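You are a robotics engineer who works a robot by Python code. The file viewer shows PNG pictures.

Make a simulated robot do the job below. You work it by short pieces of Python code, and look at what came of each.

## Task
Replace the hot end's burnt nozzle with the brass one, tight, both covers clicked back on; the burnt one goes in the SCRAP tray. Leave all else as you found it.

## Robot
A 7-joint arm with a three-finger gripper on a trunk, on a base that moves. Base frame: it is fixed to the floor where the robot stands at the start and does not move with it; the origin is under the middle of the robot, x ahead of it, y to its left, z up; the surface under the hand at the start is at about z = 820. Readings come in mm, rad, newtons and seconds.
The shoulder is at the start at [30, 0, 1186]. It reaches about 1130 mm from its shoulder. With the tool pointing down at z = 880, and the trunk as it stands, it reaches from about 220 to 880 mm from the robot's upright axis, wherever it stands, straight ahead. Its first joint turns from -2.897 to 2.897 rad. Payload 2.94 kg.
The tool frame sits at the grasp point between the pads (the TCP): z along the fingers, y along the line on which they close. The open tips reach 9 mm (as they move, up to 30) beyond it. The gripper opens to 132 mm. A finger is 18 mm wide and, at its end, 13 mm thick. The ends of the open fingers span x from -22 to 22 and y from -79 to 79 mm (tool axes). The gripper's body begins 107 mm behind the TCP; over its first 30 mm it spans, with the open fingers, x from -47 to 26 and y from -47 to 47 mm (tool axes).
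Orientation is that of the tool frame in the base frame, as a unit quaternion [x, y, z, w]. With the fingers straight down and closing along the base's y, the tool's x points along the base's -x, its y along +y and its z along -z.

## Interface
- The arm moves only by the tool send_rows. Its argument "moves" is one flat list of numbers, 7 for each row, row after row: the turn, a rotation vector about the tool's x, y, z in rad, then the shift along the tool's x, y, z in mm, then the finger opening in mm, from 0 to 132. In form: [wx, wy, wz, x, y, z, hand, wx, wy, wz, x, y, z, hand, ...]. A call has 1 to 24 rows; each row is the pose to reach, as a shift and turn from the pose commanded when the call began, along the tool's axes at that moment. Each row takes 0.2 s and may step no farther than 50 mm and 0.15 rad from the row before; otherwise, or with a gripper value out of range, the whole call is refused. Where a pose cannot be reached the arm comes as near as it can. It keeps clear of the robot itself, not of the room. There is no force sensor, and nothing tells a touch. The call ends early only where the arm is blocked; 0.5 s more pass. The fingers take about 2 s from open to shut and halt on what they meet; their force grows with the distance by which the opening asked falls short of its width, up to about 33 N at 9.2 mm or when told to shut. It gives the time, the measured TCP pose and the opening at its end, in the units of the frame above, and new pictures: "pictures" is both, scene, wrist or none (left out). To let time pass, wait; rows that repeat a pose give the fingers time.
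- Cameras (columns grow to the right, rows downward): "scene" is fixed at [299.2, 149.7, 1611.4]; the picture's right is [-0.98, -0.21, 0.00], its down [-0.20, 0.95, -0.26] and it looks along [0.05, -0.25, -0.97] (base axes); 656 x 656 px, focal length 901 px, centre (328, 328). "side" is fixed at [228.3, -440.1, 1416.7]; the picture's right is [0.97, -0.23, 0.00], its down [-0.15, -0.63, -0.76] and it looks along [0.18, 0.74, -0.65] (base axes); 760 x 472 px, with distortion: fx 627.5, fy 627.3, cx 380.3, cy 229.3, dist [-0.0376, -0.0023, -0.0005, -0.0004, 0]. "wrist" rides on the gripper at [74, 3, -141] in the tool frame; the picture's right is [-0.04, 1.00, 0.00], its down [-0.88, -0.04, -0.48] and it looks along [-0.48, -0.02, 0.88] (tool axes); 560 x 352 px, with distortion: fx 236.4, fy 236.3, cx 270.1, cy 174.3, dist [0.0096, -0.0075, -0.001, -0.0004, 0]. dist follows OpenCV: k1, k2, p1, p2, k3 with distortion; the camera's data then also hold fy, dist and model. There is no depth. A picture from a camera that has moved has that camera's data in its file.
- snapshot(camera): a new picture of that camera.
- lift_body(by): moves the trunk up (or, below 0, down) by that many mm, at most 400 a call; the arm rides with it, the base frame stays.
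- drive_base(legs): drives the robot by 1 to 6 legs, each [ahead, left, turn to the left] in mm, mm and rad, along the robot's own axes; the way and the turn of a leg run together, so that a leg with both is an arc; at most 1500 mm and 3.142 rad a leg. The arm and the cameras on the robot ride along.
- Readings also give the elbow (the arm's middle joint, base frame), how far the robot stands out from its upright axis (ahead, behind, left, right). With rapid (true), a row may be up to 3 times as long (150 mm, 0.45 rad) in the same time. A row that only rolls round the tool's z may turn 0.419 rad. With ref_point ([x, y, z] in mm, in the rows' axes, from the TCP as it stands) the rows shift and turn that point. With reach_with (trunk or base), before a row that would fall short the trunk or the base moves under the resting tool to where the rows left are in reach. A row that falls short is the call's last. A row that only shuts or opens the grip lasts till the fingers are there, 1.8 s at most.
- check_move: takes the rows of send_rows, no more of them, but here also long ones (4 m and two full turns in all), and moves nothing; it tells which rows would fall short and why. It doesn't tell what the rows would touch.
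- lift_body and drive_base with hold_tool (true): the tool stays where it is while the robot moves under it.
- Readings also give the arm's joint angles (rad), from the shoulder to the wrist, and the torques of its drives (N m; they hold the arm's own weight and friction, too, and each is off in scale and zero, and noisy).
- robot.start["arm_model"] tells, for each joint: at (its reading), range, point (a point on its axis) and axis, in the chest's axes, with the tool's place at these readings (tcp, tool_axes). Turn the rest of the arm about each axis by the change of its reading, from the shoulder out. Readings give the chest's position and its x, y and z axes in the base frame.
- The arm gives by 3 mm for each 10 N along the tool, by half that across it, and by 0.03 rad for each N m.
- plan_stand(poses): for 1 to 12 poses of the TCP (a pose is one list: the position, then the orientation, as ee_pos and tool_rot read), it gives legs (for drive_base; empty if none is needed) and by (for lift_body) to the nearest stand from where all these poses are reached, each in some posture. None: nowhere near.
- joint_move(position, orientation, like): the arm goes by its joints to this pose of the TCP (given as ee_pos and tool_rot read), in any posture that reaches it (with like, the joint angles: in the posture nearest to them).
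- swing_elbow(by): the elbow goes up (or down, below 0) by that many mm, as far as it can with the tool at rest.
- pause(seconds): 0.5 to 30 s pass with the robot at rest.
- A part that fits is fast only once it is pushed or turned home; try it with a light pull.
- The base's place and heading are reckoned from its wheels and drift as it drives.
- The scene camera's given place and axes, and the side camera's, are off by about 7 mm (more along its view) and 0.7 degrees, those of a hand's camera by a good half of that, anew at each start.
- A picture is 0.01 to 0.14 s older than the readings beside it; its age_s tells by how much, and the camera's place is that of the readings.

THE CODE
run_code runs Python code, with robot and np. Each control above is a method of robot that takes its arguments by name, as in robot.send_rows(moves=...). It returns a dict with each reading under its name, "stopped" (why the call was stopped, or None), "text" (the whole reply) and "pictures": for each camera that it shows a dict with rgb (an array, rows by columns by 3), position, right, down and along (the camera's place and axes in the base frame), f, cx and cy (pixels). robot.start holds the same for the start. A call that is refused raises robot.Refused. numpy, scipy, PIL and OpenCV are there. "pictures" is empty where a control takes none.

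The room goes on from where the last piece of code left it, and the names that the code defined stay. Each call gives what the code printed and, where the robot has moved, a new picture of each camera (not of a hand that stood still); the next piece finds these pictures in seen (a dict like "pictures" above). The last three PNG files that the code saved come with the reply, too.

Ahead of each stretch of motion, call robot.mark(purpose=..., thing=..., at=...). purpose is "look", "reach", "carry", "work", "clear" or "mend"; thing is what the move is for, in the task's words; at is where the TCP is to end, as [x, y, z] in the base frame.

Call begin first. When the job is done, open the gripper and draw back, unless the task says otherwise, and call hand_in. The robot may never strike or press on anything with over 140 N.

Request:
begin()

```text
The code runs in /workdir/runs/start0.
time: 0.0
ee_pos: [498.8, -22.1, 1061.2]
tool_rot: [0.0, 1.0, 0.0, -0.001]
opening: 131.8
joint angles: [0.049, 0.021, 0.435, 1.892, 0.0, 0.791, -0.049]
joint torques: [0.34, -18.62, -17.51, -12.26, 0.02, 0.28, 0.3]
elbow: [167.7, -7.6, 1590.4]
trunk travel left (down, up): [-250.0, 290.0]
robot x, y, heading: [-0.4, -2.2, -0.002]
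stands out: [552.0, 270.0, 275.0, 270.0]
chest position: [4.2, 0.8, 1184.6]
chest axes: [[1.0, 0.0, -0.0036], [0.0, 1.0, -0.0008], [0.0036, 0.0008, 1.0]]
at 0 s; pictures: scene, wrist, side
```

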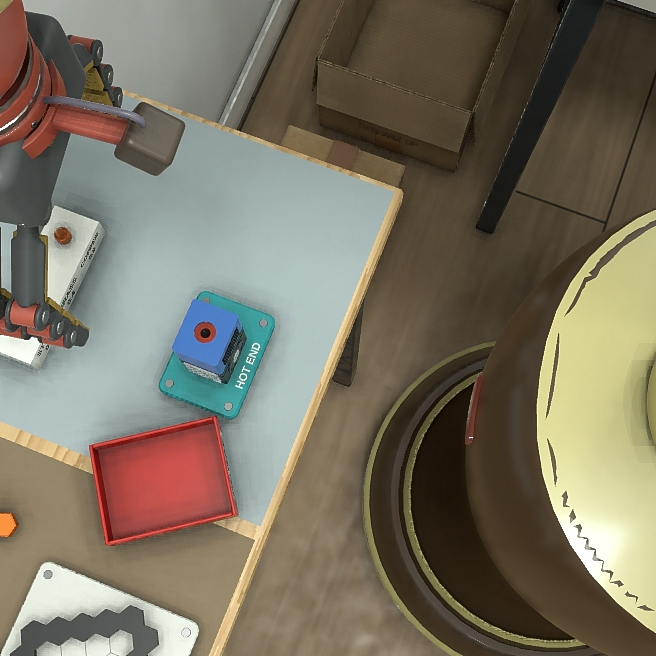

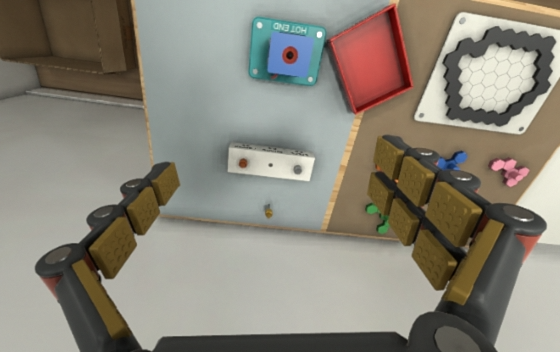

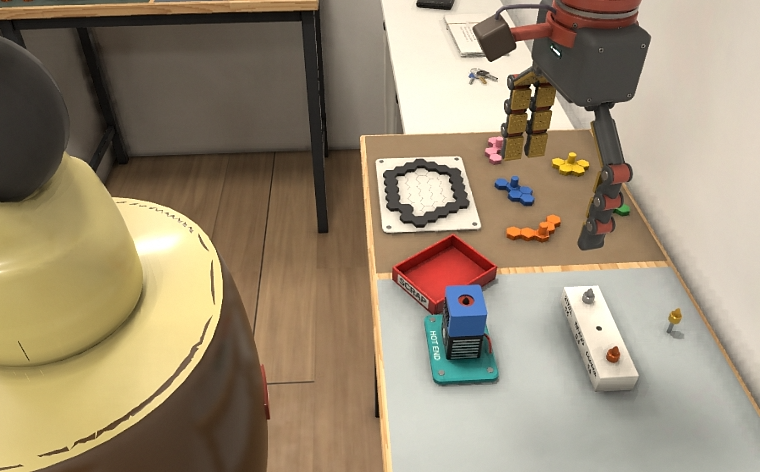

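```python
from PIL import Image
import cv2, json
S=robot.start
print({k:(v if k!='pictures' else None) for k,v in S.items()})
P0=S['pictures']
for k,v in P0.items(): print(k,{a:b for a,b in v.items() if a!='rgb'})
def crop(p,box,s,name):
    im=Image.fromarray(np.asarray(p['rgb'],dtype=np.uint8)).crop(box)
    im=im.resize((int(im.width*s),int(im.height*s)),Image.BICUBIC); im.save(name)
crop(P0['side'],(400,260,720,410),4,'a.png')
crop(P0['scene'],(140,270,300,430),6,'b.png')
crop(P0['wrist'],(200,0,360,240),5,'c.png')
```

```text
{'stopped': None, 'text': 'time: 0.0\nee_pos: [498.8, -22.1, 1061.2]\ntool_rot: [0.0, 1.0, 0.0, -0.001]\nopening: 131.8\njoint angles: [0.049, 0.021, 0.435, 1.892, 0.0, 0.791, -0.049]\njoint torques: [0.34, -18.62, -17.51, -12.26, 0.02, 0.28, 0.3]\nelbow: [167.7, -7.6, 1590.4]\ntrunk travel left (down, up): [-250.0, 290.0]\nrobot x, y, heading: [-0.4, -2.2, -0.002]\nstands out: [552.0, 270.0, 275.0, 270.0]\nchest position: [4.2, 0.8, 1184.6]\nchest axes: [[1.0, 0.0, -0.0036], [0.0, 1.0, -0.0008], [0.0036, 0.0008, 1.0]]', 'time': 0.0, 'ee_pos': [498.8, -22.1, 1061.2], 'tool_rot': [0.0, 1.0, 0.0, -0.001], 'opening': 131.8, 'joint angles': [0.049, 0.021, 0.435, 1.892, 0.0, 0.791, -0.049], 'joint torques': [0.34, -18.62, -17.51, -12.26, 0.02, 0.28, 0.3], 'elbow': [167.7, -7.6, 1590.4], 'trunk travel left (down, up)': [-250.0, 290.0], 'robot x, y, heading': [-0.4, -2.2, -0.002], 'stands out': [552.0, 270.0, 275.0, 270.0], 'chest position': [4.2, 0.8, 1184.6], 'chest axes': [[1.0, 0.0, -0.0036], [0.0, 1.0, -0.0008], [0.0036, 0.0008, 1.0]], 'pictures': None, 'arm_model': {'at': [0.048, 0.02059, 0.43476, 1.89246, 0.00017, 0.79116, -0.04817], 'range': [[-2.86234, 2.86234], [-1.46608, 2.05949], [-0.45379, 1.65806], [0.03491, 2.56563], [-2.86234, 2.86234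], [-2.00713, 2.00713], [-3.00197, 3.00197]], 'point': [[26.3, -0.8, -176.8], [25.7, -0.9, 1.2], [29.5, -1.3, 224.7], [164.3, -8.0, 407.8], [287.7, -13.9, 345.2], [488.3, -23.3, 149.1], [488.8, -23.3, 79.1]], 'axis': [[0.0036, 0.0008, -1.0], [0.048, 0.9988, 0.001], [0.048, 0.9988, 0.001], [0.048, 0.9988, 0.001], [0.7147, -0.0337, -0.6986], [0.0481, 0.9988, 0.0011], [0.0062, 0.0008, -1.0]], 'slides': [False, False, False, False, False, False, False], 'tcp': [490.0, -23.1, -118.9], 'tool_axes': [[-1.0, -0.0001, -0.0062], [-0.0001, 1.0, 0.0008], [0.0062, 0.0008, -1.0]]}}
scene {'position': array([ 299.2,  149.7, 1611.4]), 'right': array([-0.978 , -0.2085,  0.    ]), 'down': array([-0.2015,  0.9452, -0.2567]), 'along': array([ 0.0535, -0.2511, -0.9665]), 'f': 901.2, 'cx': 328.0, 'cy': 328.0, 'age_s': 0.055}
wrist {'position': array([ 423.7,  -18.4, 1202.4]), 'right': array([ 0.0417,  0.9992, -0.0024]), 'down': array([ 0.8787, -0.0355,  0.4761]), 'along': array([ 0.4756, -0.0219, -0.8794]), 'f': 236.4, 'cx': 270.1, 'cy': 174.3, 'fy': 236.3, 'dist': array([ 0.0096, -0.0075, -0.001 , -0.0004,  0.    ]), 'model': 'radial', 'age_s': 0.035}
side {'position': array([ 228.3, -440.1, 1416.7]), 'right': array([ 0.972 , -0.2348,  0.    ]), 'down': array([-0.1525, -0.6311, -0.7605]), 'along': array([ 0.1786,  0.7393, -0.6493]), 'f': 627.5, 'cx': 380.3, 'cy': 229.3, 'fy': 627.3, 'dist': array([-0.0376, -0.0023, -0.0005, -0.0004,  0.    ]), 'model': 'radial', 'age_s': 0.042}
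at 0 s; pictures: a.png, b.png, c.png
```

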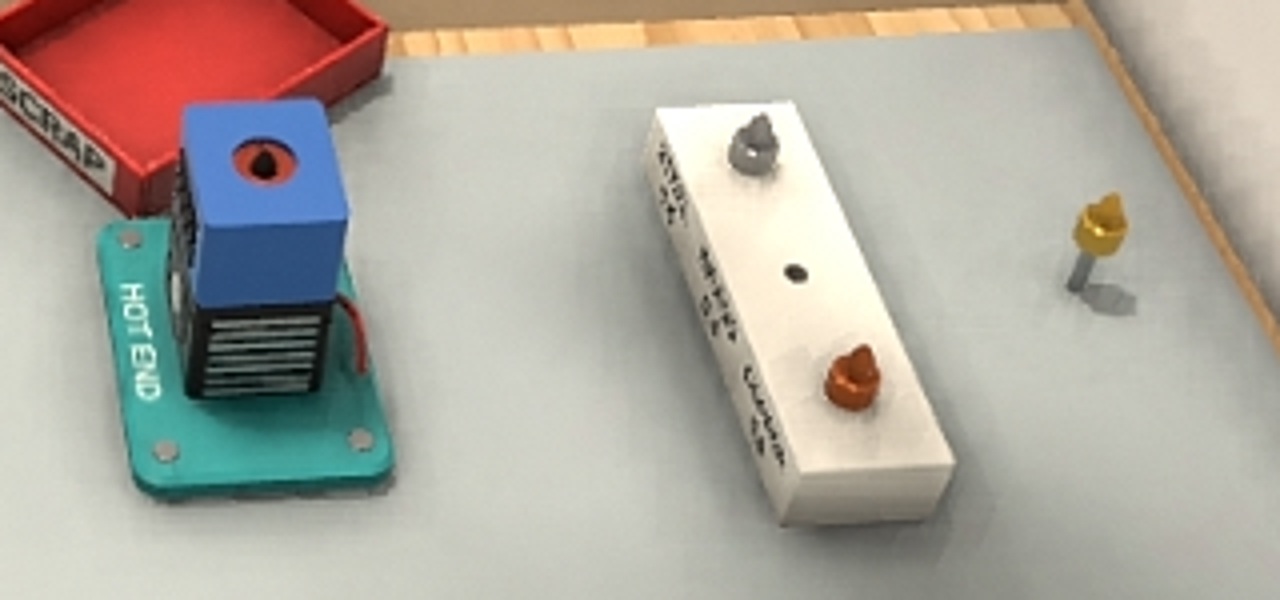

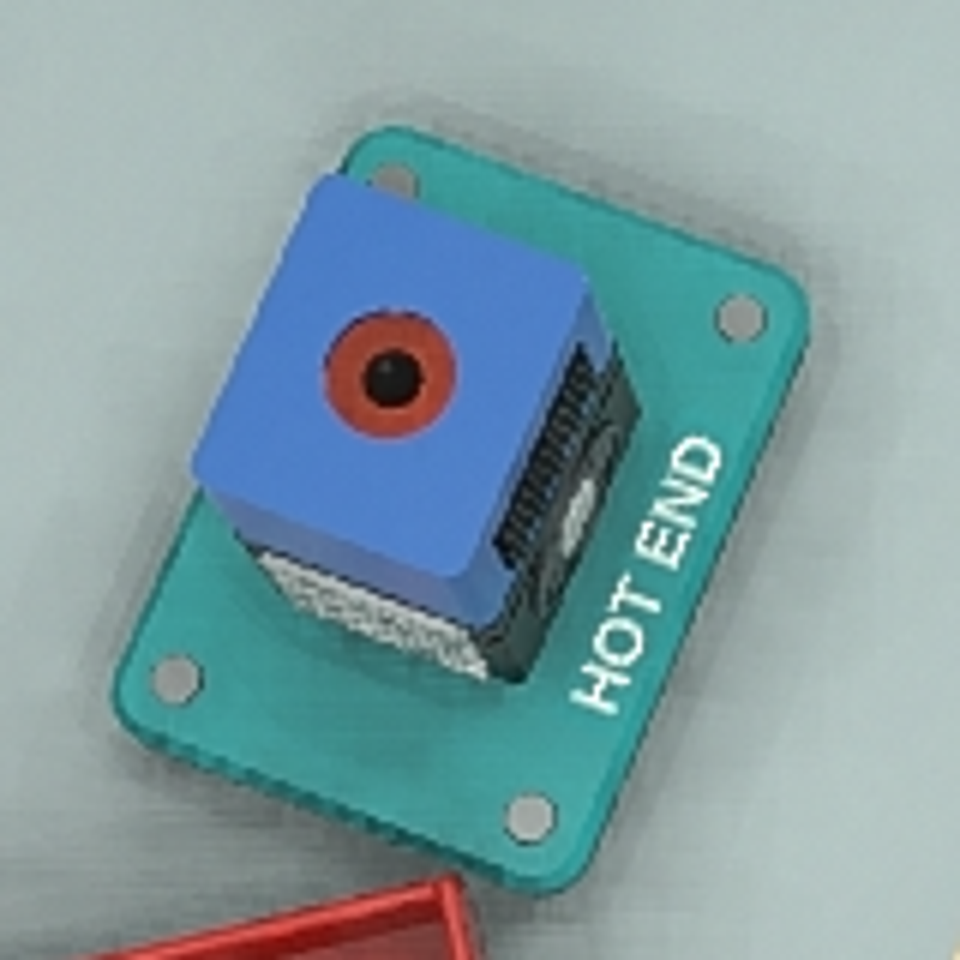

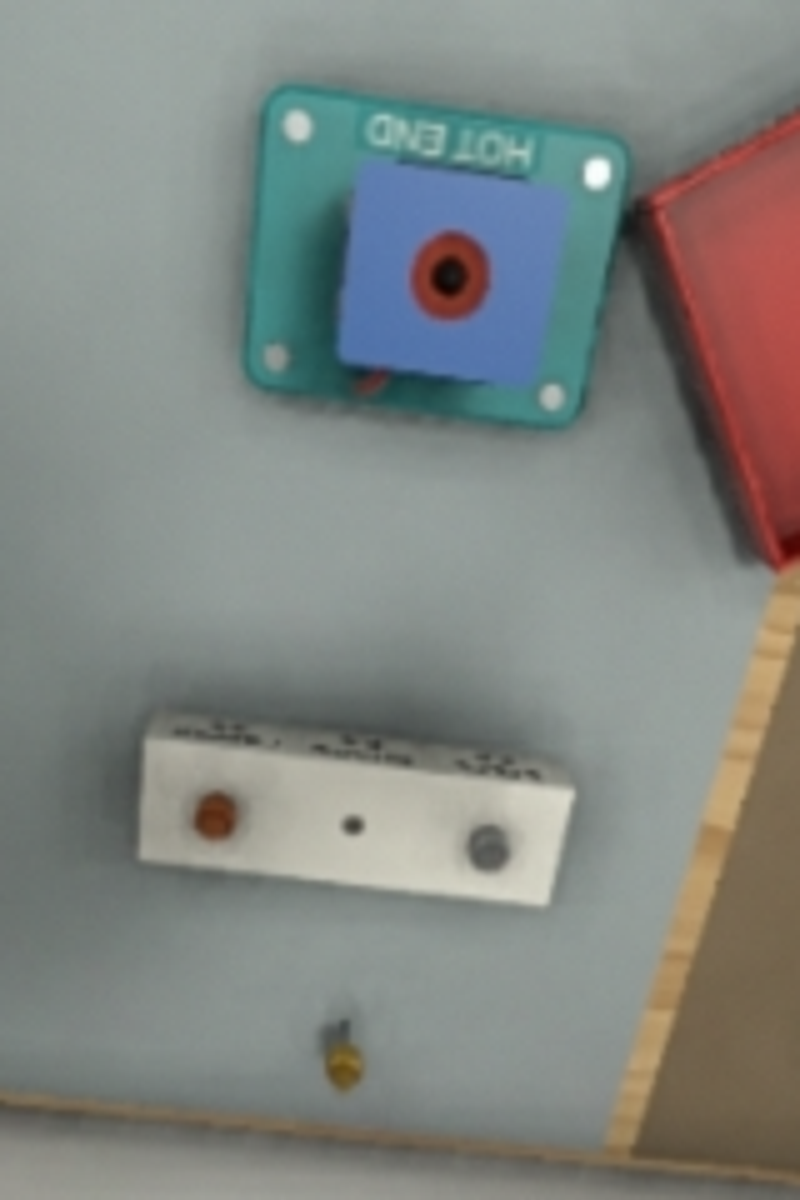

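```python
from scipy.spatial.transform import Rotation as Rot
from scipy.optimize import least_squares
def K(p): return np.array([[p['f'],0,p['cx']],[0,p.get('fy',p['f']),p['cy']],[0,0,1.]])
def Rc(p): return np.array([p['right'],p['down'],p['along']],float)
def ray(p,uv):
    d=np.array(p.get('dist',np.zeros(5)),float)
    x=cv2.undistortPoints(np.array([[uv]],float),K(p),d)[0,0]
    v=Rc(p).T@np.array([x[0],x[1],1]); return np.array(p['position'],float),v/np.linalg.norm(v)
def proj(p,X):
    X=np.atleast_2d(np.array(X,float)); c=(X-np.array(p['position']))@Rc(p).T
    return cv2.projectPoints(c,np.zeros(3),np.zeros(3),K(p),np.array(p.get('dist',np.zeros(5)),float))[0][:,0]
def onz(p,uv,z):
    o,v=ray(p,uv); return o+v*(z-o[2])/v[2]
def tri(obs):
    A=np.zeros((3,3));b=np.zeros(3)
    for p,uv in obs:
        o,v=ray(p,uv);M=np.eye(3)-np.outer(v,v);A+=M;b+=M@o
    X=np.linalg.solve(A,b)
    return X,[np.round(proj(p,X)[0]-uv,1) for p,uv in obs]
np.set_printoptions(precision=2,suppress=True,linewidth=150)
def cc(box,s):
    return lambda x,y:(box[0]+x/s-0.5,box[1]+y/s-0.5)
a=cc((400,260),4);b=cc((140,270),6);c=cc((200,0),5)
sd,sc,wr=P0['side'],P0['scene'],P0['wrist']
pts={
'screw_nr':[(sd,a(166,451)),(sc,b(741,318)),(wr,c(297,126))],
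'screw_nl':[(sd,a(130,239)),(sc,b(530,817)),(wr,c(597,173))],
'screw_fr':[(sd,a(361,440)),(sc,b(394,184)),(wr,c(276,356))],
'screw_fl':[(sc,b(177,679)),(wr,c(552,397))],
'hole':[(sd,a(265,161)),(sc,b(390,373)),(wr,c(451,275))],
'top_nr':[(sd,a(200,225)),(sc,b(588,270)),(wr,c(358,160))],
'top_nl':[(sd,a(183,101)),(sc,b(457,582)),(wr,c(571,185))],
'top_fr':[(sd,a(348,219)),(sc,b(323,170)),(wr,c(337,362))],
'top_fl':[(sd,a(322,97)),(sc,b(188,477)),(wr,c(536,388))],
'rackhole':[(sd,a(796,273)),(wr,c(353,825))],
'brass_head':[(sd,a(1100,234)),(wr,c(344,1066))],
'brass_tip':[(sd,a(1114,194)),(wr,c(344,1089))],
'brass_foot':[(sd,a(1076,289)),(wr,c(344,1022))],
'copper':[(sd,a(853,382)),(wr,c(215,816)),(sc,(63,236))],
'steel':[(sd,a(754,150)),(wr,c(488,848))],
}
for k,o in pts.items(): print(k,*tri(o))
crop(P0['side'],(650,295,700,345),16,'a.png')
crop(P0['side'],(420,270,510,390),8,'b.png')
crop(P0['scene'],(20,190,130,380),5,'c.png')
```

```text
screw_nr [397.81 -38.18 840.53] [array([ 2.1, -1.5]), array([0.3, 6. ]), array([-4.3, -1. ])]
screw_nl [411.14  39.92 840.98] [array([ 1.8, -1.9]), array([-0.1,  5.1]), array([-4.1, -1.3])]
screw_fr [452.4  -47.53 840.59] [array([ 2.1, -1.6]), array([0.8, 6. ]), array([-3.9, -0.5])]
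screw_fl [462.54  31.22 867.69] [array([-1.7,  0.1]), array([-0.3, -1.1])]
hole [431.95  -3.26 914.79] [array([ 1.8, -1.9]), array([0.7, 5.7]), array([-4.7, -0.6])]
top_nr [408.87 -22.13 914.85] [array([ 3.5, -1.6]), array([1.4, 6.4]), array([-4.6, -1.8])]
top_nl [416.32  22.13 916.74] [array([ 1.5, -1.9]), array([0.7, 4.8]), array([-4.3, -0.6])]
top_fr [447.56 -28.54 914.09] [array([ 2.7, -1.7]), array([0.8, 6.2]), array([-4.4, -1.2])]
top_fl [455.11  15.85 915.46] [array([ 1.4, -2. ]), array([0.1, 5.1]), array([-4.4, -0.8])]
rackhole [596.66 -26.28 845.73] [array([ 0.9, -0.3]), array([ 0.1, -0.7])]
brass_head [696.1  -33.94 845.5 ] [array([ 1.5, -0.9]), array([ 0. , -1.1])]
brass_tip [693.98 -33.71 863.09] [array([ 0.9, -0.6]), array([ 0. , -0.7])]
brass_foot [695.64 -34.14 819.5 ] [array([ 0.9, -0.5]), array([ 0. , -0.6])]
copper [586.21 -74.76 858.84] [array([ 2. , -1.4]), array([-2.7, -0.1]), array([1.2, 5.4])]
steel [604.85  18.47 850.66] [array([ 0.7, -0.3]), array([ 0.1, -0.5])]
at 0 s; pictures: a.png, b.png, c.png
```

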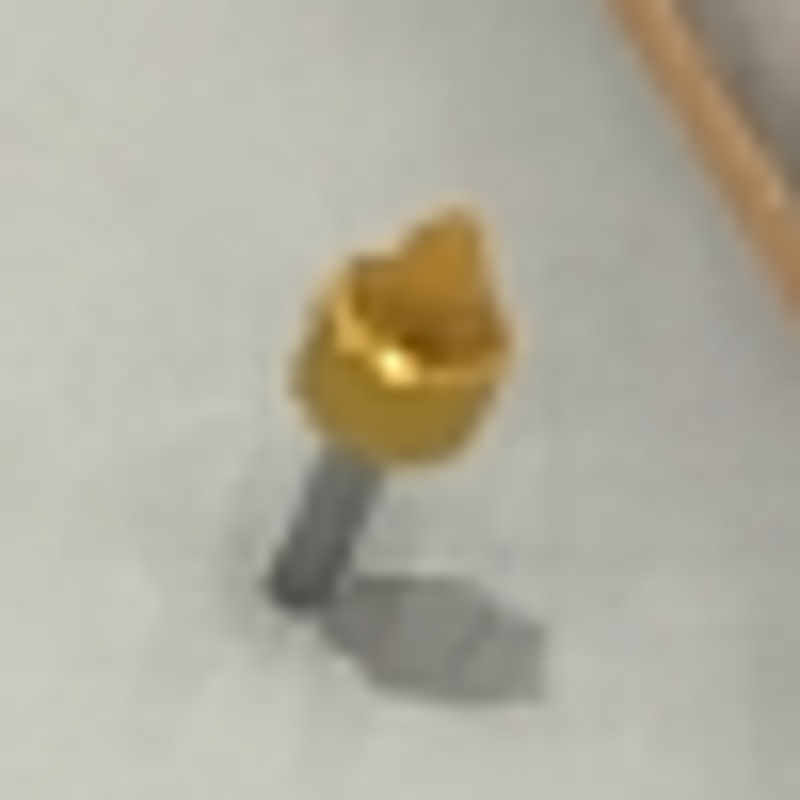

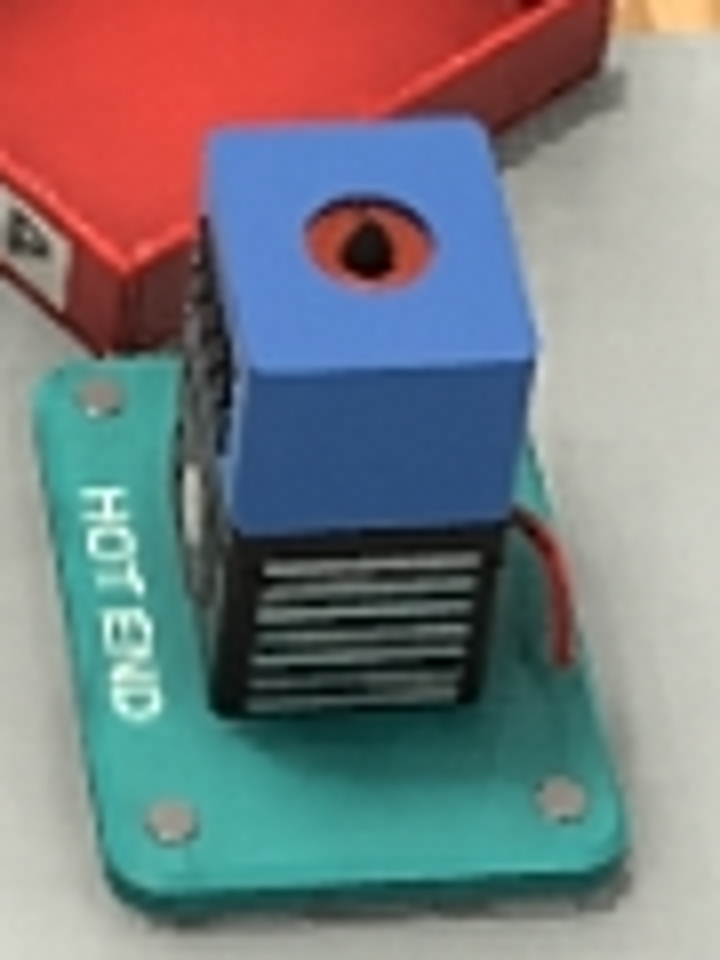

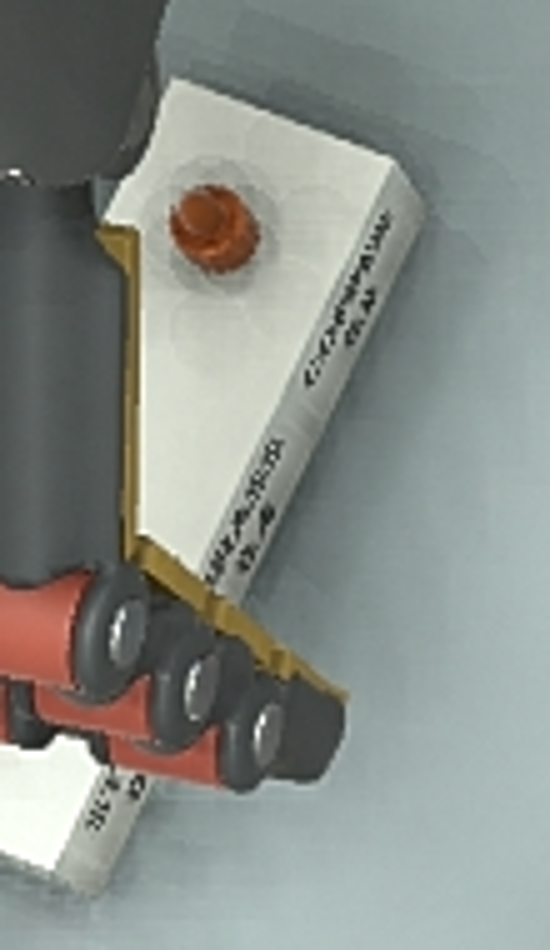

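```python
import time
def snap(cam,n=4):
    ims=[]
    for i in range(n):
        r=robot.snapshot(camera=cam)
        p=r['pictures'][cam]; ims.append(np.asarray(p['rgb'],float))
    q=dict(p); q['rgb']=np.mean(ims,0).round().astype(np.uint8); q['cam']=cam
    q['r']={k:v for k,v in r.items() if k not in('pictures','text')}
    return q
def snapall(n=4): return {k:snap(k,n) for k in('scene','side','wrist')}
V={}
V[0]=snapall()
print(V[0]['wrist']['r']); print({k:v for k,v in V[0]['wrist'].items() if k not in('rgb','r')})
crop(V[0]['side'],(460,0,660,260),4,'a.png')
crop(V[0]['wrist'],(0,100,560,352),2.5,'b.png')
crop(V[0]['scene'],(0,0,200,380),3,'c.png')
```

```text
{'stopped': None, 'taken': ''}
{'position': array([ 423.7,  -18.4, 1202.4]), 'right': array([ 0.04,  1.  , -0.  ]), 'down': array([ 0.88, -0.04,  0.48]), 'along': array([ 0.48, -0.02, -0.88]), 'f': 236.4, 'cx': 270.1, 'cy': 174.3, 'fy': 236.3, 'dist': array([ 0.01, -0.01, -0.  , -0.  ,  0.  ]), 'model': 'radial', 'age_s': 0.035, 'cam': 'wrist'}
at 0 s; pictures: a.png, b.png, c.png
```

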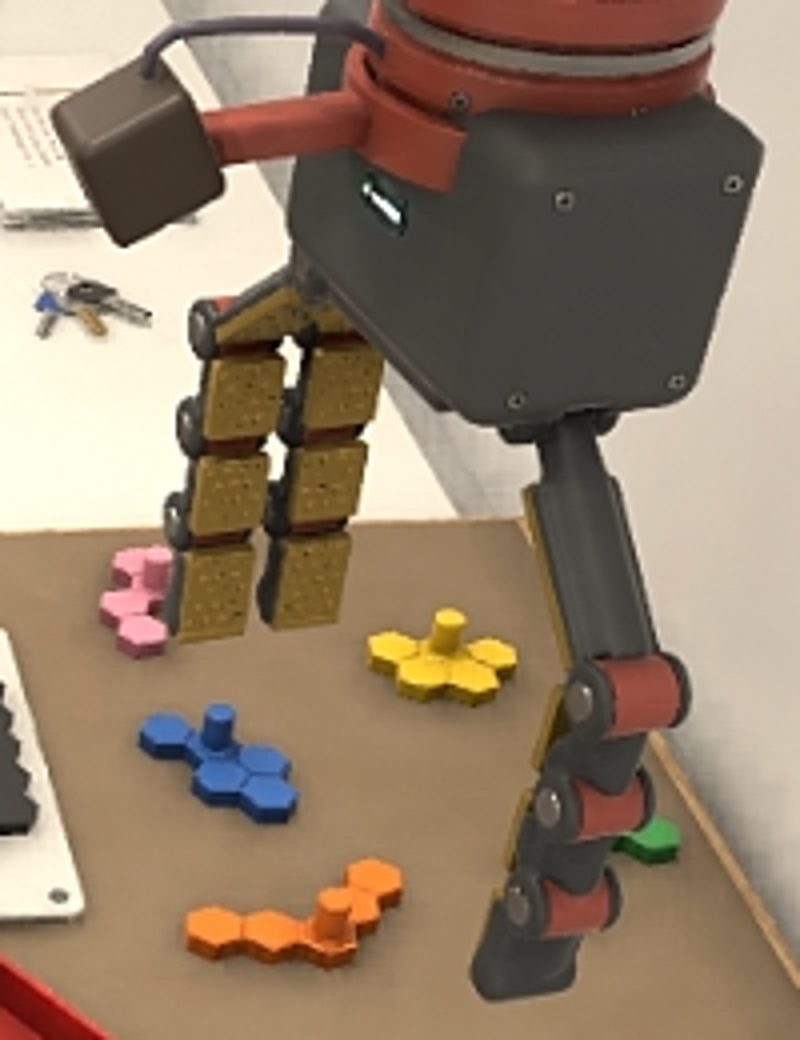

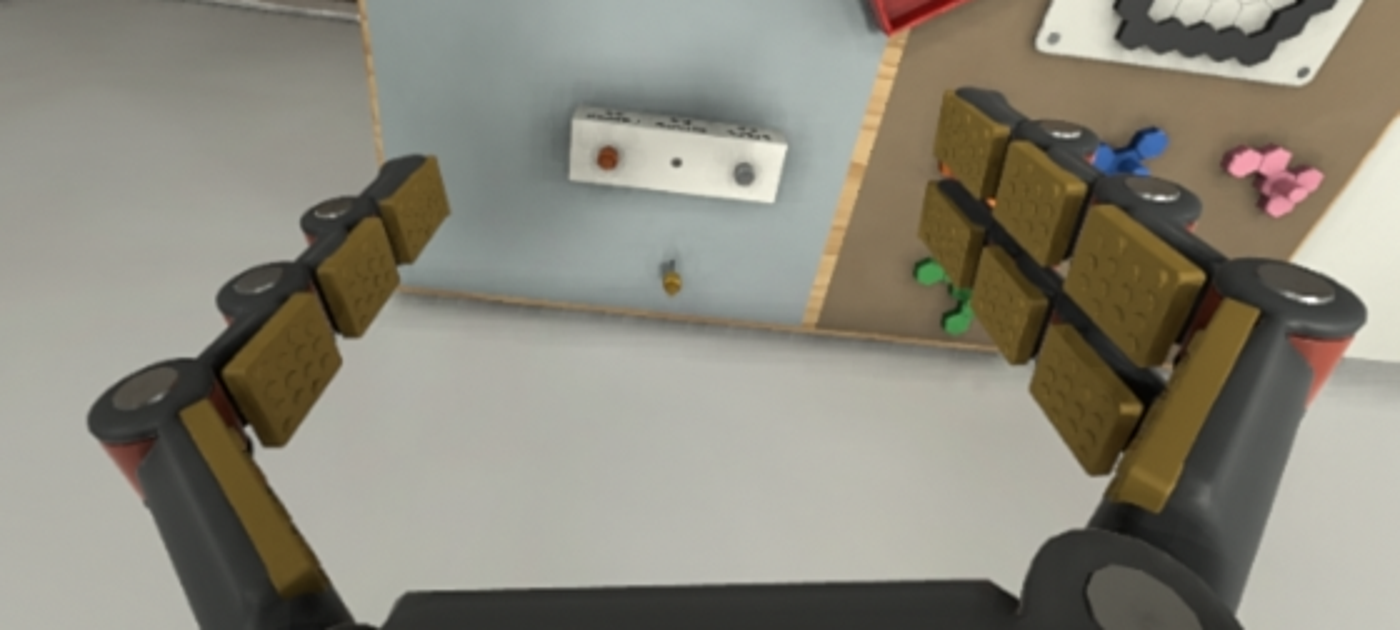

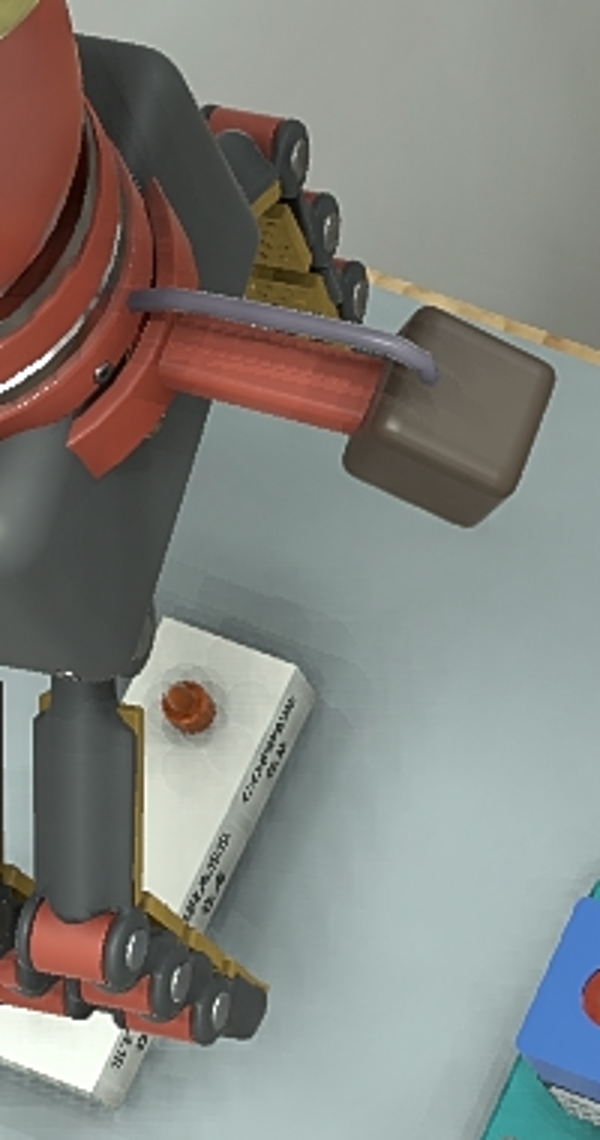

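```python
# camera model with corrections
CAL={'scene':np.zeros(6),'side':np.zeros(6),'wrist':np.zeros(6)}
def fix(p,cal=None):
    d=(cal or CAL)[p['cam']]
    R=Rc(p); 
    u,_,vt=np.linalg.svd(R); R=u@vt
    q=dict(p); q['position']=np.array(p['position'])+R.T@d[:3]
    R2=Rot.from_rotvec(d[3:]/1000).as_matrix()@R
    q['right'],q['down'],q['along']=R2
    return q
def pose(r): return np.array(r['ee_pos'],float),Rot.from_quat(r['tool_rot']).as_matrix()
T={0:pose(S)}
OBS=[] # (view,cam,name,uv,sigma)
for k,o in pts.items():
    for p,uv in o:
        cam='side' if p is sd else 'scene' if p is sc else 'wrist'
        OBS.append((0,cam,k,np.array(uv),0.5 if not k.startswith('top') else 1.0))
a=cc((460,0),4);b=cc((0,100),2.5);c=cc((0,0),3)
# tool-fixed features: name begins with '@'
OBS+=[(0,'side','@f1o',a(176,641),.7),(0,'side','@f1i',a(243,636),.7),(0,'side','@f2i',a(272,630),.7),(0,'side','@f2o',a(339,624),.7),
(0,'wrist','@f1o',b(947,90),.7),(0,'wrist','@f1i',b(934,152),.7),(0,'wrist','@f2i',b(927,181),.7),(0,'wrist','@f2o',b(918,232),.7),
(0,'wrist','@t1',b(436,156),.7),(0,'wrist','@t2',b(451,211),.7),
(0,'side','@tp1',a(580,699),.4),(0,'side','@tp2',a(548,806),.4),(0,'side','@tp3',a(517,906),.4),
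(0,'wrist','@tp1',b(146,386),.7),(0,'wrist','@tp2',b(254,282),.5),(0,'wrist','@tp3',b(333,208),.5),
(0,'scene','@tp1',c(298,156),.4),(0,'scene','@tp2',c(329,225),.4),(0,'scene','@tp3',c(359,293),.4),
(0,'side','@fp1',a(199,326),.5),(0,'side','@fp2',a(186,423),.5),(0,'side','@fp3',a(173,517),.5),
(0,'wrist','@fp1',b(1296,282),.7),(0,'wrist','@fp2',b(1153,188),.5),(0,'wrist','@fp3',b(1062,129),.5),
(0,'scene','@fp1',c(134,948),.4),(0,'scene','@fp2',c(179,982),.4),(0,'scene','@fp3',c(219,1013),.4),
]
PRI={'@f1o':([22,66,9],[.7,.7,1]),'@f1i':([4,66,9],[.7,.7,1]),'@f2i':([-4,66,9],[.7,.7,1]),'@f2o':([-22,66,9],[.7,.7,1]),'@t1':([9,-66,9],[.7,.7,1]),'@t2':([-9,-66,9],[.7,.7,1]),
 'brass_foot':([0,0,820],[1e4,1e4,3])}
X={}
def W(n,x,v): 
    return T[v][0]+T[v][1]@x if n[0]=='@' else x
def ba(verbose=True,extra=None,pose_sig=(0.4,1.5)):
    names=sorted({o[2] for o in OBS}); views=sorted({o[0] for o in OBS})
    for n in names:
        if n not in X:
            if n in PRI and n[0]=='@': X[n]=np.array(PRI[n][0],float); continue
            oo=[o for o in OBS if o[2]==n]
            x=tri([(fix(V[o[0]][o[1]]),np.array(o[3])) for o in oo if n[0]!='@' or o[0]==oo[0][0]])[0]
            X[n]=T[oo[0][0]][1].T@(x-T[oo[0][0]][0]) if n[0]=='@' else x
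    cams=['scene','side','wrist']
    x0=np.concatenate([CAL[c] for c in cams]+[X[n] for n in names]+[np.zeros(6*len(views))])
    sig=np.array([3.5,3.5,6,7,7,7]*2+[2,2,3.5,4,4,4])
    ni={n:i for i,n in enumerate(names)}
    groups={}
    for o in OBS: groups.setdefault((o[0],o[1]),[]).append(o)
    def res(x,out=None):
        cal={c:x[6*i:6*i+6] for i,c in enumerate(cams)}
        P=x[18:18+3*len(names)].reshape(-1,3); D=x[18+3*len(names):].reshape(-1,6)
        r=[x[:18]/sig,(D/np.repeat(pose_sig,3)).ravel()]
        for (v,cam),oo in groups.items():
            p=fix(V[v][cam],cal); d=D[views.index(v)]; dR=Rot.from_rotvec(d[3:]/1000).as_matrix(); t0,R0=T[v]
            if cam=='wrist':
                p['position']=t0+d[:3]+dR@(p['position']-t0); p['right'],p['down'],p['along']=Rc(p)@dR.T
            Q=np.array([t0+d[:3]+dR@R0@P[ni[o[2]]] if o[2][0]=='@' else P[ni[o[2]]] for o in oo])
            e=proj(p,Q)-np.array([o[3] for o in oo])
            if out is not None: out+= [(o[:3],ee) for o,ee in zip(oo,e)]
            r.append((e/np.array([o[4] for o in oo])[:,None]).ravel())
        for n,(m,s) in PRI.items():
            if n in ni: r.append((P[ni[n]]-m)/np.array(s))
        if extra: r.append(np.array(extra({n:P[ni[n]] for n in names})))
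        return np.concatenate(r)
    s=least_squares(res,x0,loss='soft_l1',f_scale=2)
    for i,c in enumerate(cams): CAL[c]=s.x[6*i:6*i+6]
    for n in names: X[n]=s.x[18+3*ni[n]:21+3*ni[n]]
    cov=np.linalg.inv(s.jac.T@s.jac); sg=np.sqrt(np.diag(cov))
    out=[];res(s.x,out)
    if verbose:
        print(CAL,'cost',s.cost,len(OBS))
        for n in names: print(n,X[n],sg[18+3*ni[n]:21+3*ni[n]])
        print('pose d',s.x[18+3*len(names):].reshape(-1,6))
        for k,e in out:
            if np.abs(e).max()>1: print('big',k,e)
ba()
```

```text
{'scene': array([ -1.05,   6.2 ,   8.78,   5.76,   0.83, -12.63]), 'side': array([4.29, 3.73, 3.55, 0.61, 2.73, 4.01]), 'wrist': array([-2.52, -1.71,  6.06, -2.01,  1.49,  0.15])} cost 20.823133939106985 67
@f1i [ 4.12 66.39  9.14] [0.5  0.54 0.76]
@f1o [21.92 66.55  8.48] [0.49 0.56 0.79]
@f2i [-4.12 66.01  8.72] [0.52 0.52 0.75]
@f2o [-21.85  66.19   9.42] [0.53 0.53 0.75]
@fp1 [ 22.51  80.24 -72.3 ] [0.62 0.78 0.8 ]
@fp2 [ 22.63  79.62 -46.31] [0.59 0.73 0.86]
@fp3 [ 22.61  79.09 -20.15] [0.58 0.7  0.92]
@t1 [  8.79 -66.46   8.36] [0.55 0.61 0.92]
@t2 [ -8.82 -66.49   8.76] [0.57 0.6  0.86]
@tp1 [ 10.19 -79.65 -72.89] [0.69 0.8  0.81]
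@tp2 [ 10.18 -79.65 -47.56] [0.66 0.77 0.85]
@tp3 [ 10.27 -78.9  -20.98] [0.64 0.74 0.89]
brass_foot [692.85 -37.31 819.84] [1.99 1.38 2.22]
brass_head [693.05 -37.   845.15] [2.19 1.37 2.55]
brass_tip [691.34 -36.76 862.69] [2.11 1.32 2.39]
copper [587.59 -73.55 850.71] [1.28 0.99 2.01]
hole [433.81  -0.96 904.1 ] [0.83 0.83 1.62]
rackhole [595.2  -29.54 845.51] [1.55 1.21 2.32]
screw_fl [468.14  33.27 829.52] [1.12 1.02 3.45]
screw_fr [454.23 -45.66 830.18] [0.99 0.98 2.02]
screw_nl [413.16  42.96 828.8 ] [1.01 1.06 2.07]
screw_nr [399.37 -35.9  829.43] [1.02 1.01 2.03]
steel [602.92  14.44 850.88] [1.66 1.34 2.45]
top_fl [457.14  18.24 904.53] [1.   0.99 2.1 ]
top_fr [449.33 -26.61 904.05] [1.   0.97 2.06]
top_nl [418.21  24.98 905.4 ] [0.99 1.02 2.09]
top_nr [410.71 -19.95 904.4 ] [1.   1.   2.04]
pose d [[-0.05 -0.03  0.09 -0.1   0.19 -0.  ]]
big (0, 'side', 'top_nr') [1.49 0.03]
at 0 s; pictures: none, as the robot has not moved
```

```python
R0=Rot.from_quat([0,1,0,0]).as_matrix()
def RY(deg): return Rot.from_euler('z',deg,degrees=True).as_matrix()@R0
CMD={'p':np.array(S['ee_pos'],float),'R':Rot.from_quat(S['tool_rot']).as_matrix(),'g':132.}
LAST=S
def yaw(R): 
    y=R[:,1]; return np.degrees(np.arctan2(-y[0],y[1]))
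def show(r):
    p,R=pose(r)
    print('t',r['time'],'pos',p,'yaw %.1f'%yaw(R),'zax',(R[:,2]*1000).round(),'open',r['opening'],'err',p-CMD['p'],'stop',r['stopped'],'q',r['joint angles'],'tq',r['joint torques'])
def rows_for(poses):
    m=[]
    for p,R,g in poses:
        m+=list(Rot.from_matrix(CMD['R'].T@R).as_rotvec())+list(CMD['R'].T@(np.array(p,float)-CMD['p']))+[float(g)]
    return [float(x) for x in m]
def send(poses,**kw):
    global LAST
    r=robot.send_rows(moves=rows_for(poses),**kw)
    CMD['p'],CMD['R'],CMD['g']=np.array(poses[-1][0],float),poses[-1][1],poses[-1][2]
    LAST=r; show(r)
    if r['stopped']: print(r['text'])
    return r
def seg(a,b,n,ease=True):
    (p0,Ra,g0),(p1,Rb,g1)=a,b
    w=Rot.from_matrix(Rb@Ra.T).as_rotvec(); out=[]
    for i in range(1,n+1):
        s=i/n
        if ease: s=0.5*s+0.5*(3*s*s-2*s**3)
        out.append((np.array(p0)+(np.array(p1)-np.array(p0))*s,Rot.from_rotvec(w*s).as_matrix()@Ra,g0+(g1-g0)*s))
    return out
def cur(): return (CMD['p'].copy(),CMD['R'].copy(),CMD['g'])
def rec():
    v=max(V)+1; V[v]=snapall(3); T[v]=pose(LAST); return v
YAW=-9.9
tgt=(np.array([433.8,-1,955.]),RY(YAW),70.)
robot.mark(purpose='reach',thing='blue outer cover',at=[433.8,-1,955])
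send(seg(cur(),tgt,6))
v=rec();print(v)
crop(V[v]['side'],(400,130,600,400),4,'a.png')
crop(V[v]['wrist'],(100,40,460,352),3,'b.png')
crop(V[v]['scene'],(60,200,320,480),4,'c.png')
```

```text
t 2.3 pos [431.4   0.9 957.1] yaw -9.8 zax [    4.    -2. -1000.] open 69.6 err [-2.4  1.9  2.1] stop None q [0.002, 0.012, 0.588, 2.044, -0.003, 0.49, 0.171] tq [0.78, -16.03, -16.11, -10.61, -0.03, 0.16, 0.2]
1
at 2 s; pictures: scene, wrist, side, a.png, b.png, c.png
```

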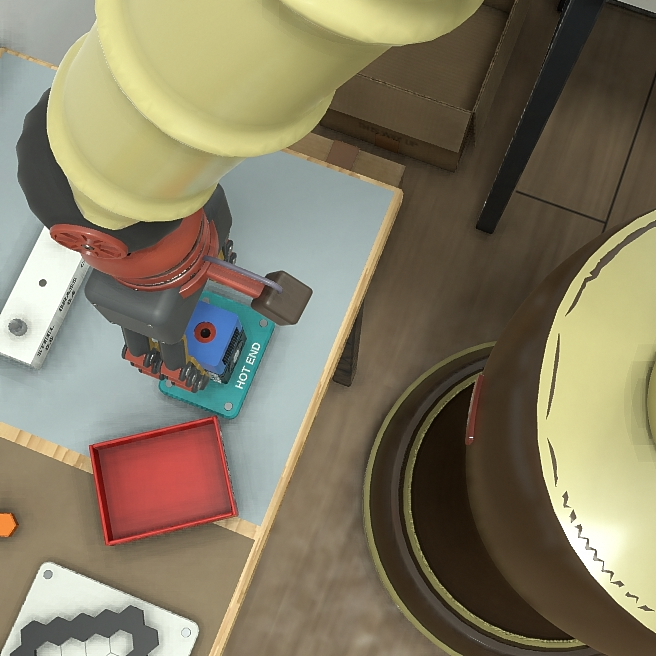

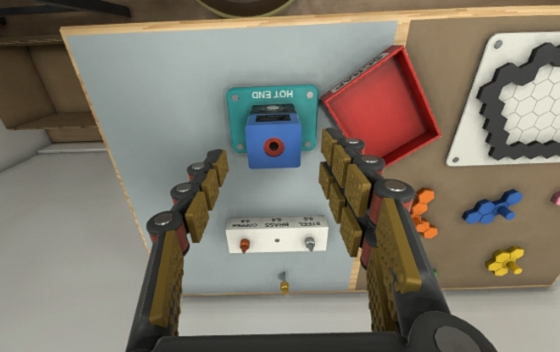

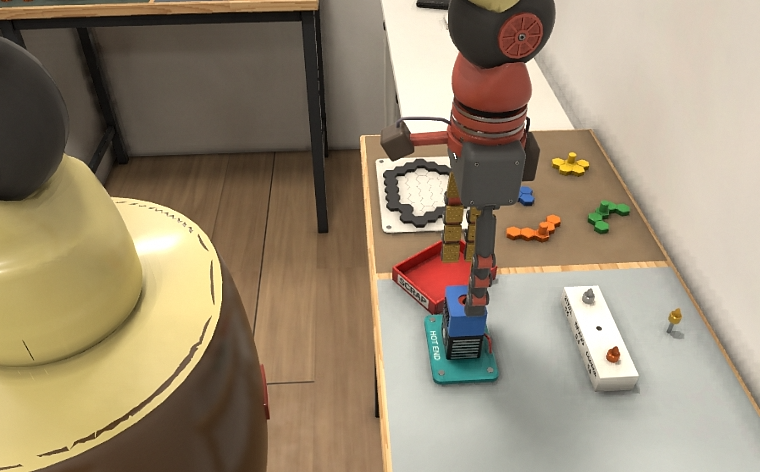

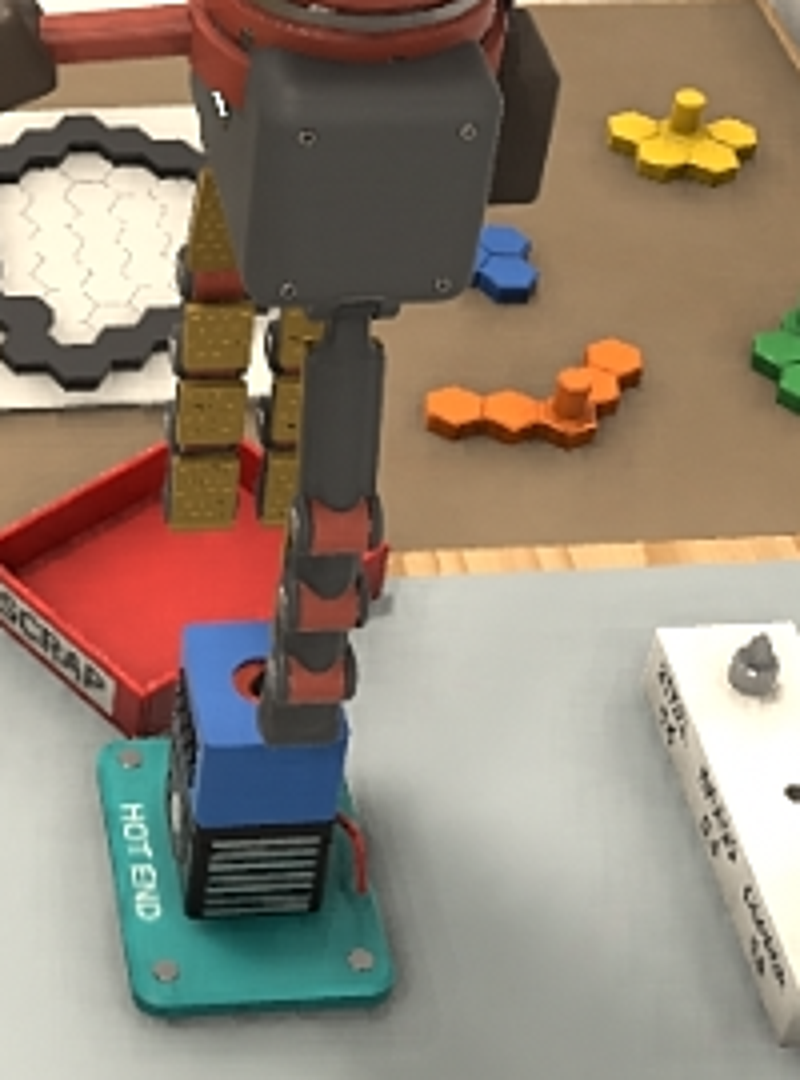

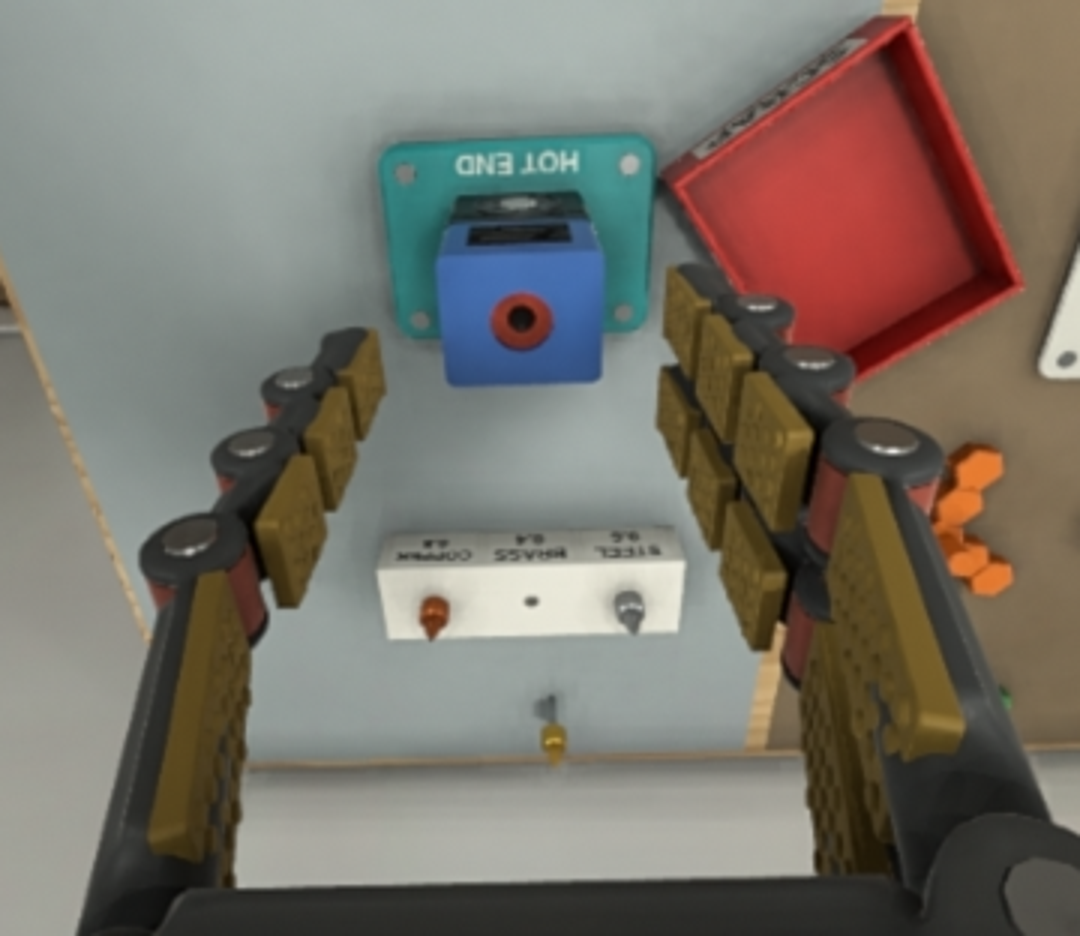

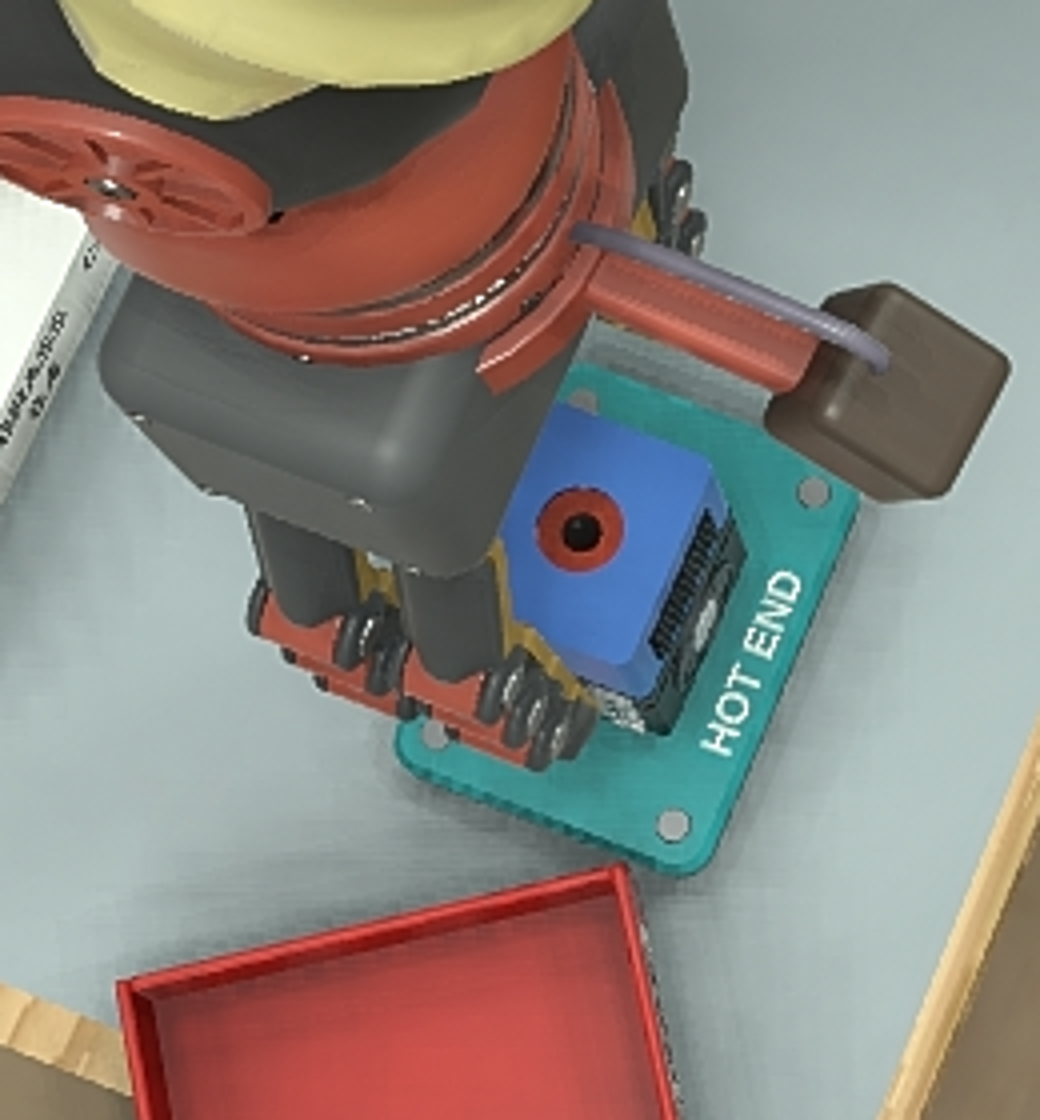

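```python
a=cc((400,130),4);b=cc((100,40),3);c=cc((60,200),4)
OBS+=[(1,'wrist',n,b(*u),s) for n,u,s in [('screw_nr',(405,173),.4),('screw_nl',(630,164),.4),('screw_fr',(420,320),.4),('screw_fl',(623,313),.4),('hole',(521,321.5),.4),
 ('rackhole',(531,601),.4),('copper',(434,612),.7),('steel',(629,606),.7),('brass_head',(553,741),.6),('brass_tip',(555,765),.7),('brass_foot',(551,698),.8),
 ('@70f1o',(668,268),.8),('@70f2i',(661,367),.8),('@70f2o',(656,421),.8),('@70t1',(377,329),.8),('@70t2',(387,387),.8),
 ('@70tp1',(190,538),.6),('@70tp2',(251,444),.5),('@70tp3',(292,377),.5),('@70fp1',(887,437),.6),('@70fp2',(813,358),.5),('@70fp3',(761,305),.5)]]
OBS+=[(1,'side',n,a(*u),s) for n,u,s in [('@70f1o',(169,529),.7),('@70f2i',(264,524),.8),('@b1',(307,136),.3),('@b2',(468,131),.3),('@b3',(288,290),.3),('@b4',(443,285),.3)]]
OBS+=[(1,'scene',n,c(*u),s) for n,u,s in [('@70fp1',(513,688),.5),('@70fp2',(535,717),.5),('@70fp3',(556,743),.5),('@70tp1',(682,189),.6)]]
OBS+=[(1,'scene','rackhole',(42.5,282.5),.5),(1,'scene','steel',(17.5,326.5),.7)]
a0=cc((460,0),4)
OBS+=[(0,'side',n,a0(*u),s) for n,u,s in [('@b1',(564,200),.3),('@b2',(733,183),.3),('@b3',(517,400),.3),('@b4',(677,382),.3)]]
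for n,m in {'@70f1o':[22,35,25],'@70f2i':[-4,35,25],'@70f2o':[-22,35,25],'@70t1':[9,-35,25],'@70t2':[-9,-35,25]}.items(): PRI[n]=(m,[.7,.7,20])
for n,m in {'@70tp1':[10.2,-48,-55],'@70tp2':[10.2,-48,-30],'@70tp3':[10.2,-48,-4]}.items(): PRI[n]=(m,[.7,5,20])
X.update({'@b1':np.array([20,-47,-180.]),'@b2':np.array([-20,-47,-180.]),'@b3':np.array([20,-47,-130.]),'@b4':np.array([-20,-47,-130.])})
ba()
p=fix(V[0]['side']); b0=cc((420,270),8)
def zat(p,uv,xy):
    o,v=ray(p,uv); t=((np.array(xy)-o[:2])@v[:2])/(v[:2]@v[:2]); return o+v*t
print(zat(p,b0(235,537),X['top_nr'][:2]),zat(p,b0(512,520),X['top_fr'][:2]))
```

```text
{'scene': array([-2.95,  2.67,  9.7 , 11.01, -2.19, -7.01]), 'side': array([ 5.39,  2.38,  2.58,  1.06,  5.59, -0.58]), 'wrist': array([-1.75, -1.13,  6.61, -4.71, -0.03,  1.68])} cost 61.30366904450571 105
@70f1o [21.66 34.   26.24] [0.51 0.65 1.44]
@70f2i [-4.29 34.15 26.79] [0.56 0.64 1.38]
@70f2o [-22.17  34.47  31.45] [0.69 0.57 1.84]
@70fp1 [ 21.64  47.4  -51.8 ] [0.58 0.56 0.99]
@70fp2 [ 21.55  47.28 -25.9 ] [0.57 0.54 1.16]
@70fp3 [21.34 46.91  0.47] [0.59 0.53 1.41]
@70t1 [  9.16 -35.29  25.3 ] [0.66 0.56 2.28]
@70t2 [ -8.76 -35.57  29.84] [0.69 0.59 2.04]
@70tp1 [ 13.98 -45.23 -58.75] [1.07 1.03 1.59]
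@70tp2 [ 10.2  -48.1  -28.45] [0.69 0.78 1.51]
@70tp3 [ 10.21 -48.28  -1.97] [0.69 0.8  1.86]
@b1 [  13.49  -41.89 -157.77] [0.93 1.55 1.15]
@b2 [ -20.3   -42.78 -158.07] [0.97 1.53 1.13]
@b3 [  14.39  -43.21 -118.13] [0.86 1.46 1.14]
@b4 [ -20.    -42.98 -117.56] [0.9  1.45 1.12]
@f1i [ 4.1  66.87  8.94] [0.49 0.6  0.77]
@f1o [21.87 67.06  8.24] [0.48 0.61 0.82]
@f2i [-4.11 66.48  8.51] [0.5  0.53 0.77]
@f2o [-21.82  66.65   9.3 ] [0.53 0.58 0.75]
@fp1 [ 22.48  80.28 -72.71] [0.51 0.6  0.75]
@fp2 [ 22.67  79.78 -46.83] [0.48 0.56 0.78]
@fp3 [ 22.67  79.37 -20.69] [0.48 0.53 0.82]
@t1 [  8.39 -65.75   8.72] [0.57 0.54 0.87]
@t2 [ -9.15 -65.74   9.06] [0.55 0.54 0.84]
@tp1 [  9.3  -78.9  -72.35] [0.6  0.66 0.76]
@tp2 [  9.36 -78.86 -46.98] [0.58 0.63 0.79]
@tp3 [  9.52 -78.08 -20.35] [0.56 0.6  0.83]
brass_foot [692.56 -36.02 817.63] [1.71 1.13 1.86]
brass_head [692.7  -35.96 843.54] [1.75 1.04 1.86]
brass_tip [691.69 -35.27 859.76] [1.7  1.04 1.81]
copper [587.22 -72.2  848.5 ] [1.09 0.79 1.53]
hole [432.98  -0.22 904.11] [0.62 0.55 1.2 ]
rackhole [594.77 -28.12 843.03] [1.08 0.74 1.51]
screw_fl [467.16  34.2  828.73] [0.9  0.68 2.2 ]
screw_fr [453.37 -44.45 829.38] [0.77 0.69 1.48]
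screw_nl [412.05  43.87 829.1 ] [0.73 0.7  1.56]
screw_nr [398.49 -34.79 829.23] [0.73 0.7  1.49]
steel [602.57  15.9  848.74] [1.14 0.79 1.6 ]
top_fl [456.37  19.09 904.59] [0.87 0.8  1.84]
top_fr [448.7  -25.71 903.94] [0.86 0.79 1.8 ]
top_nl [417.42  25.69 905.87] [0.81 0.81 1.81]
top_nr [410.09 -19.19 904.7 ] [0.84 0.81 1.77]
pose d [[-0.43 -0.04  0.4  -0.6   1.72 -0.38]
 [ 0.32  0.04 -0.26  0.27 -1.7   0.42]]
big (0, 'side', 'top_nr') [ 1.82 -0.02]
big (1, 'scene', '@70tp1') [ 0.   -4.32]
[409.85 -19.09 869.94] [448.24 -25.48 870.13]
at 2 s; pictures: none, as the robot has not moved
```

```python
OBS=[o for o in OBS if o[:3]!=(1,'scene','@70tp1')]
CMD['p']=pose(LAST)[0].copy()
HX=np.array([433.0,-0.2])
tgt=(np.array([*HX,908.]),RY(YAW),58.)
robot.mark(purpose='reach',thing='blue outer cover',at=[433,-0.2,908])
send(seg(cur(),tgt,4))
v=rec();print(v)
crop(V[v]['side'],(410,220,530,400),6,'a.png')
crop(V[v]['wrist'],(180,80,380,260),5,'b.png')
crop(V[v]['scene'],(120,260,300,440),5,'c.png')
```

```text
t 3.5 pos [433.4  -1.5 907.8] yaw -9.8 zax [    4.    -2. -1000.] open 57.6 err [ 0.4 -1.3 -0.2] stop None q [0.005, 0.098, 0.649, 2.005, -0.005, 0.38, 0.169] tq [1.23, -19.59, -15.76, -7.53, -0.1, 0.08, 0.26]
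2
at 4 s; pictures: scene, wrist, side, a.png, b.png, c.png
```

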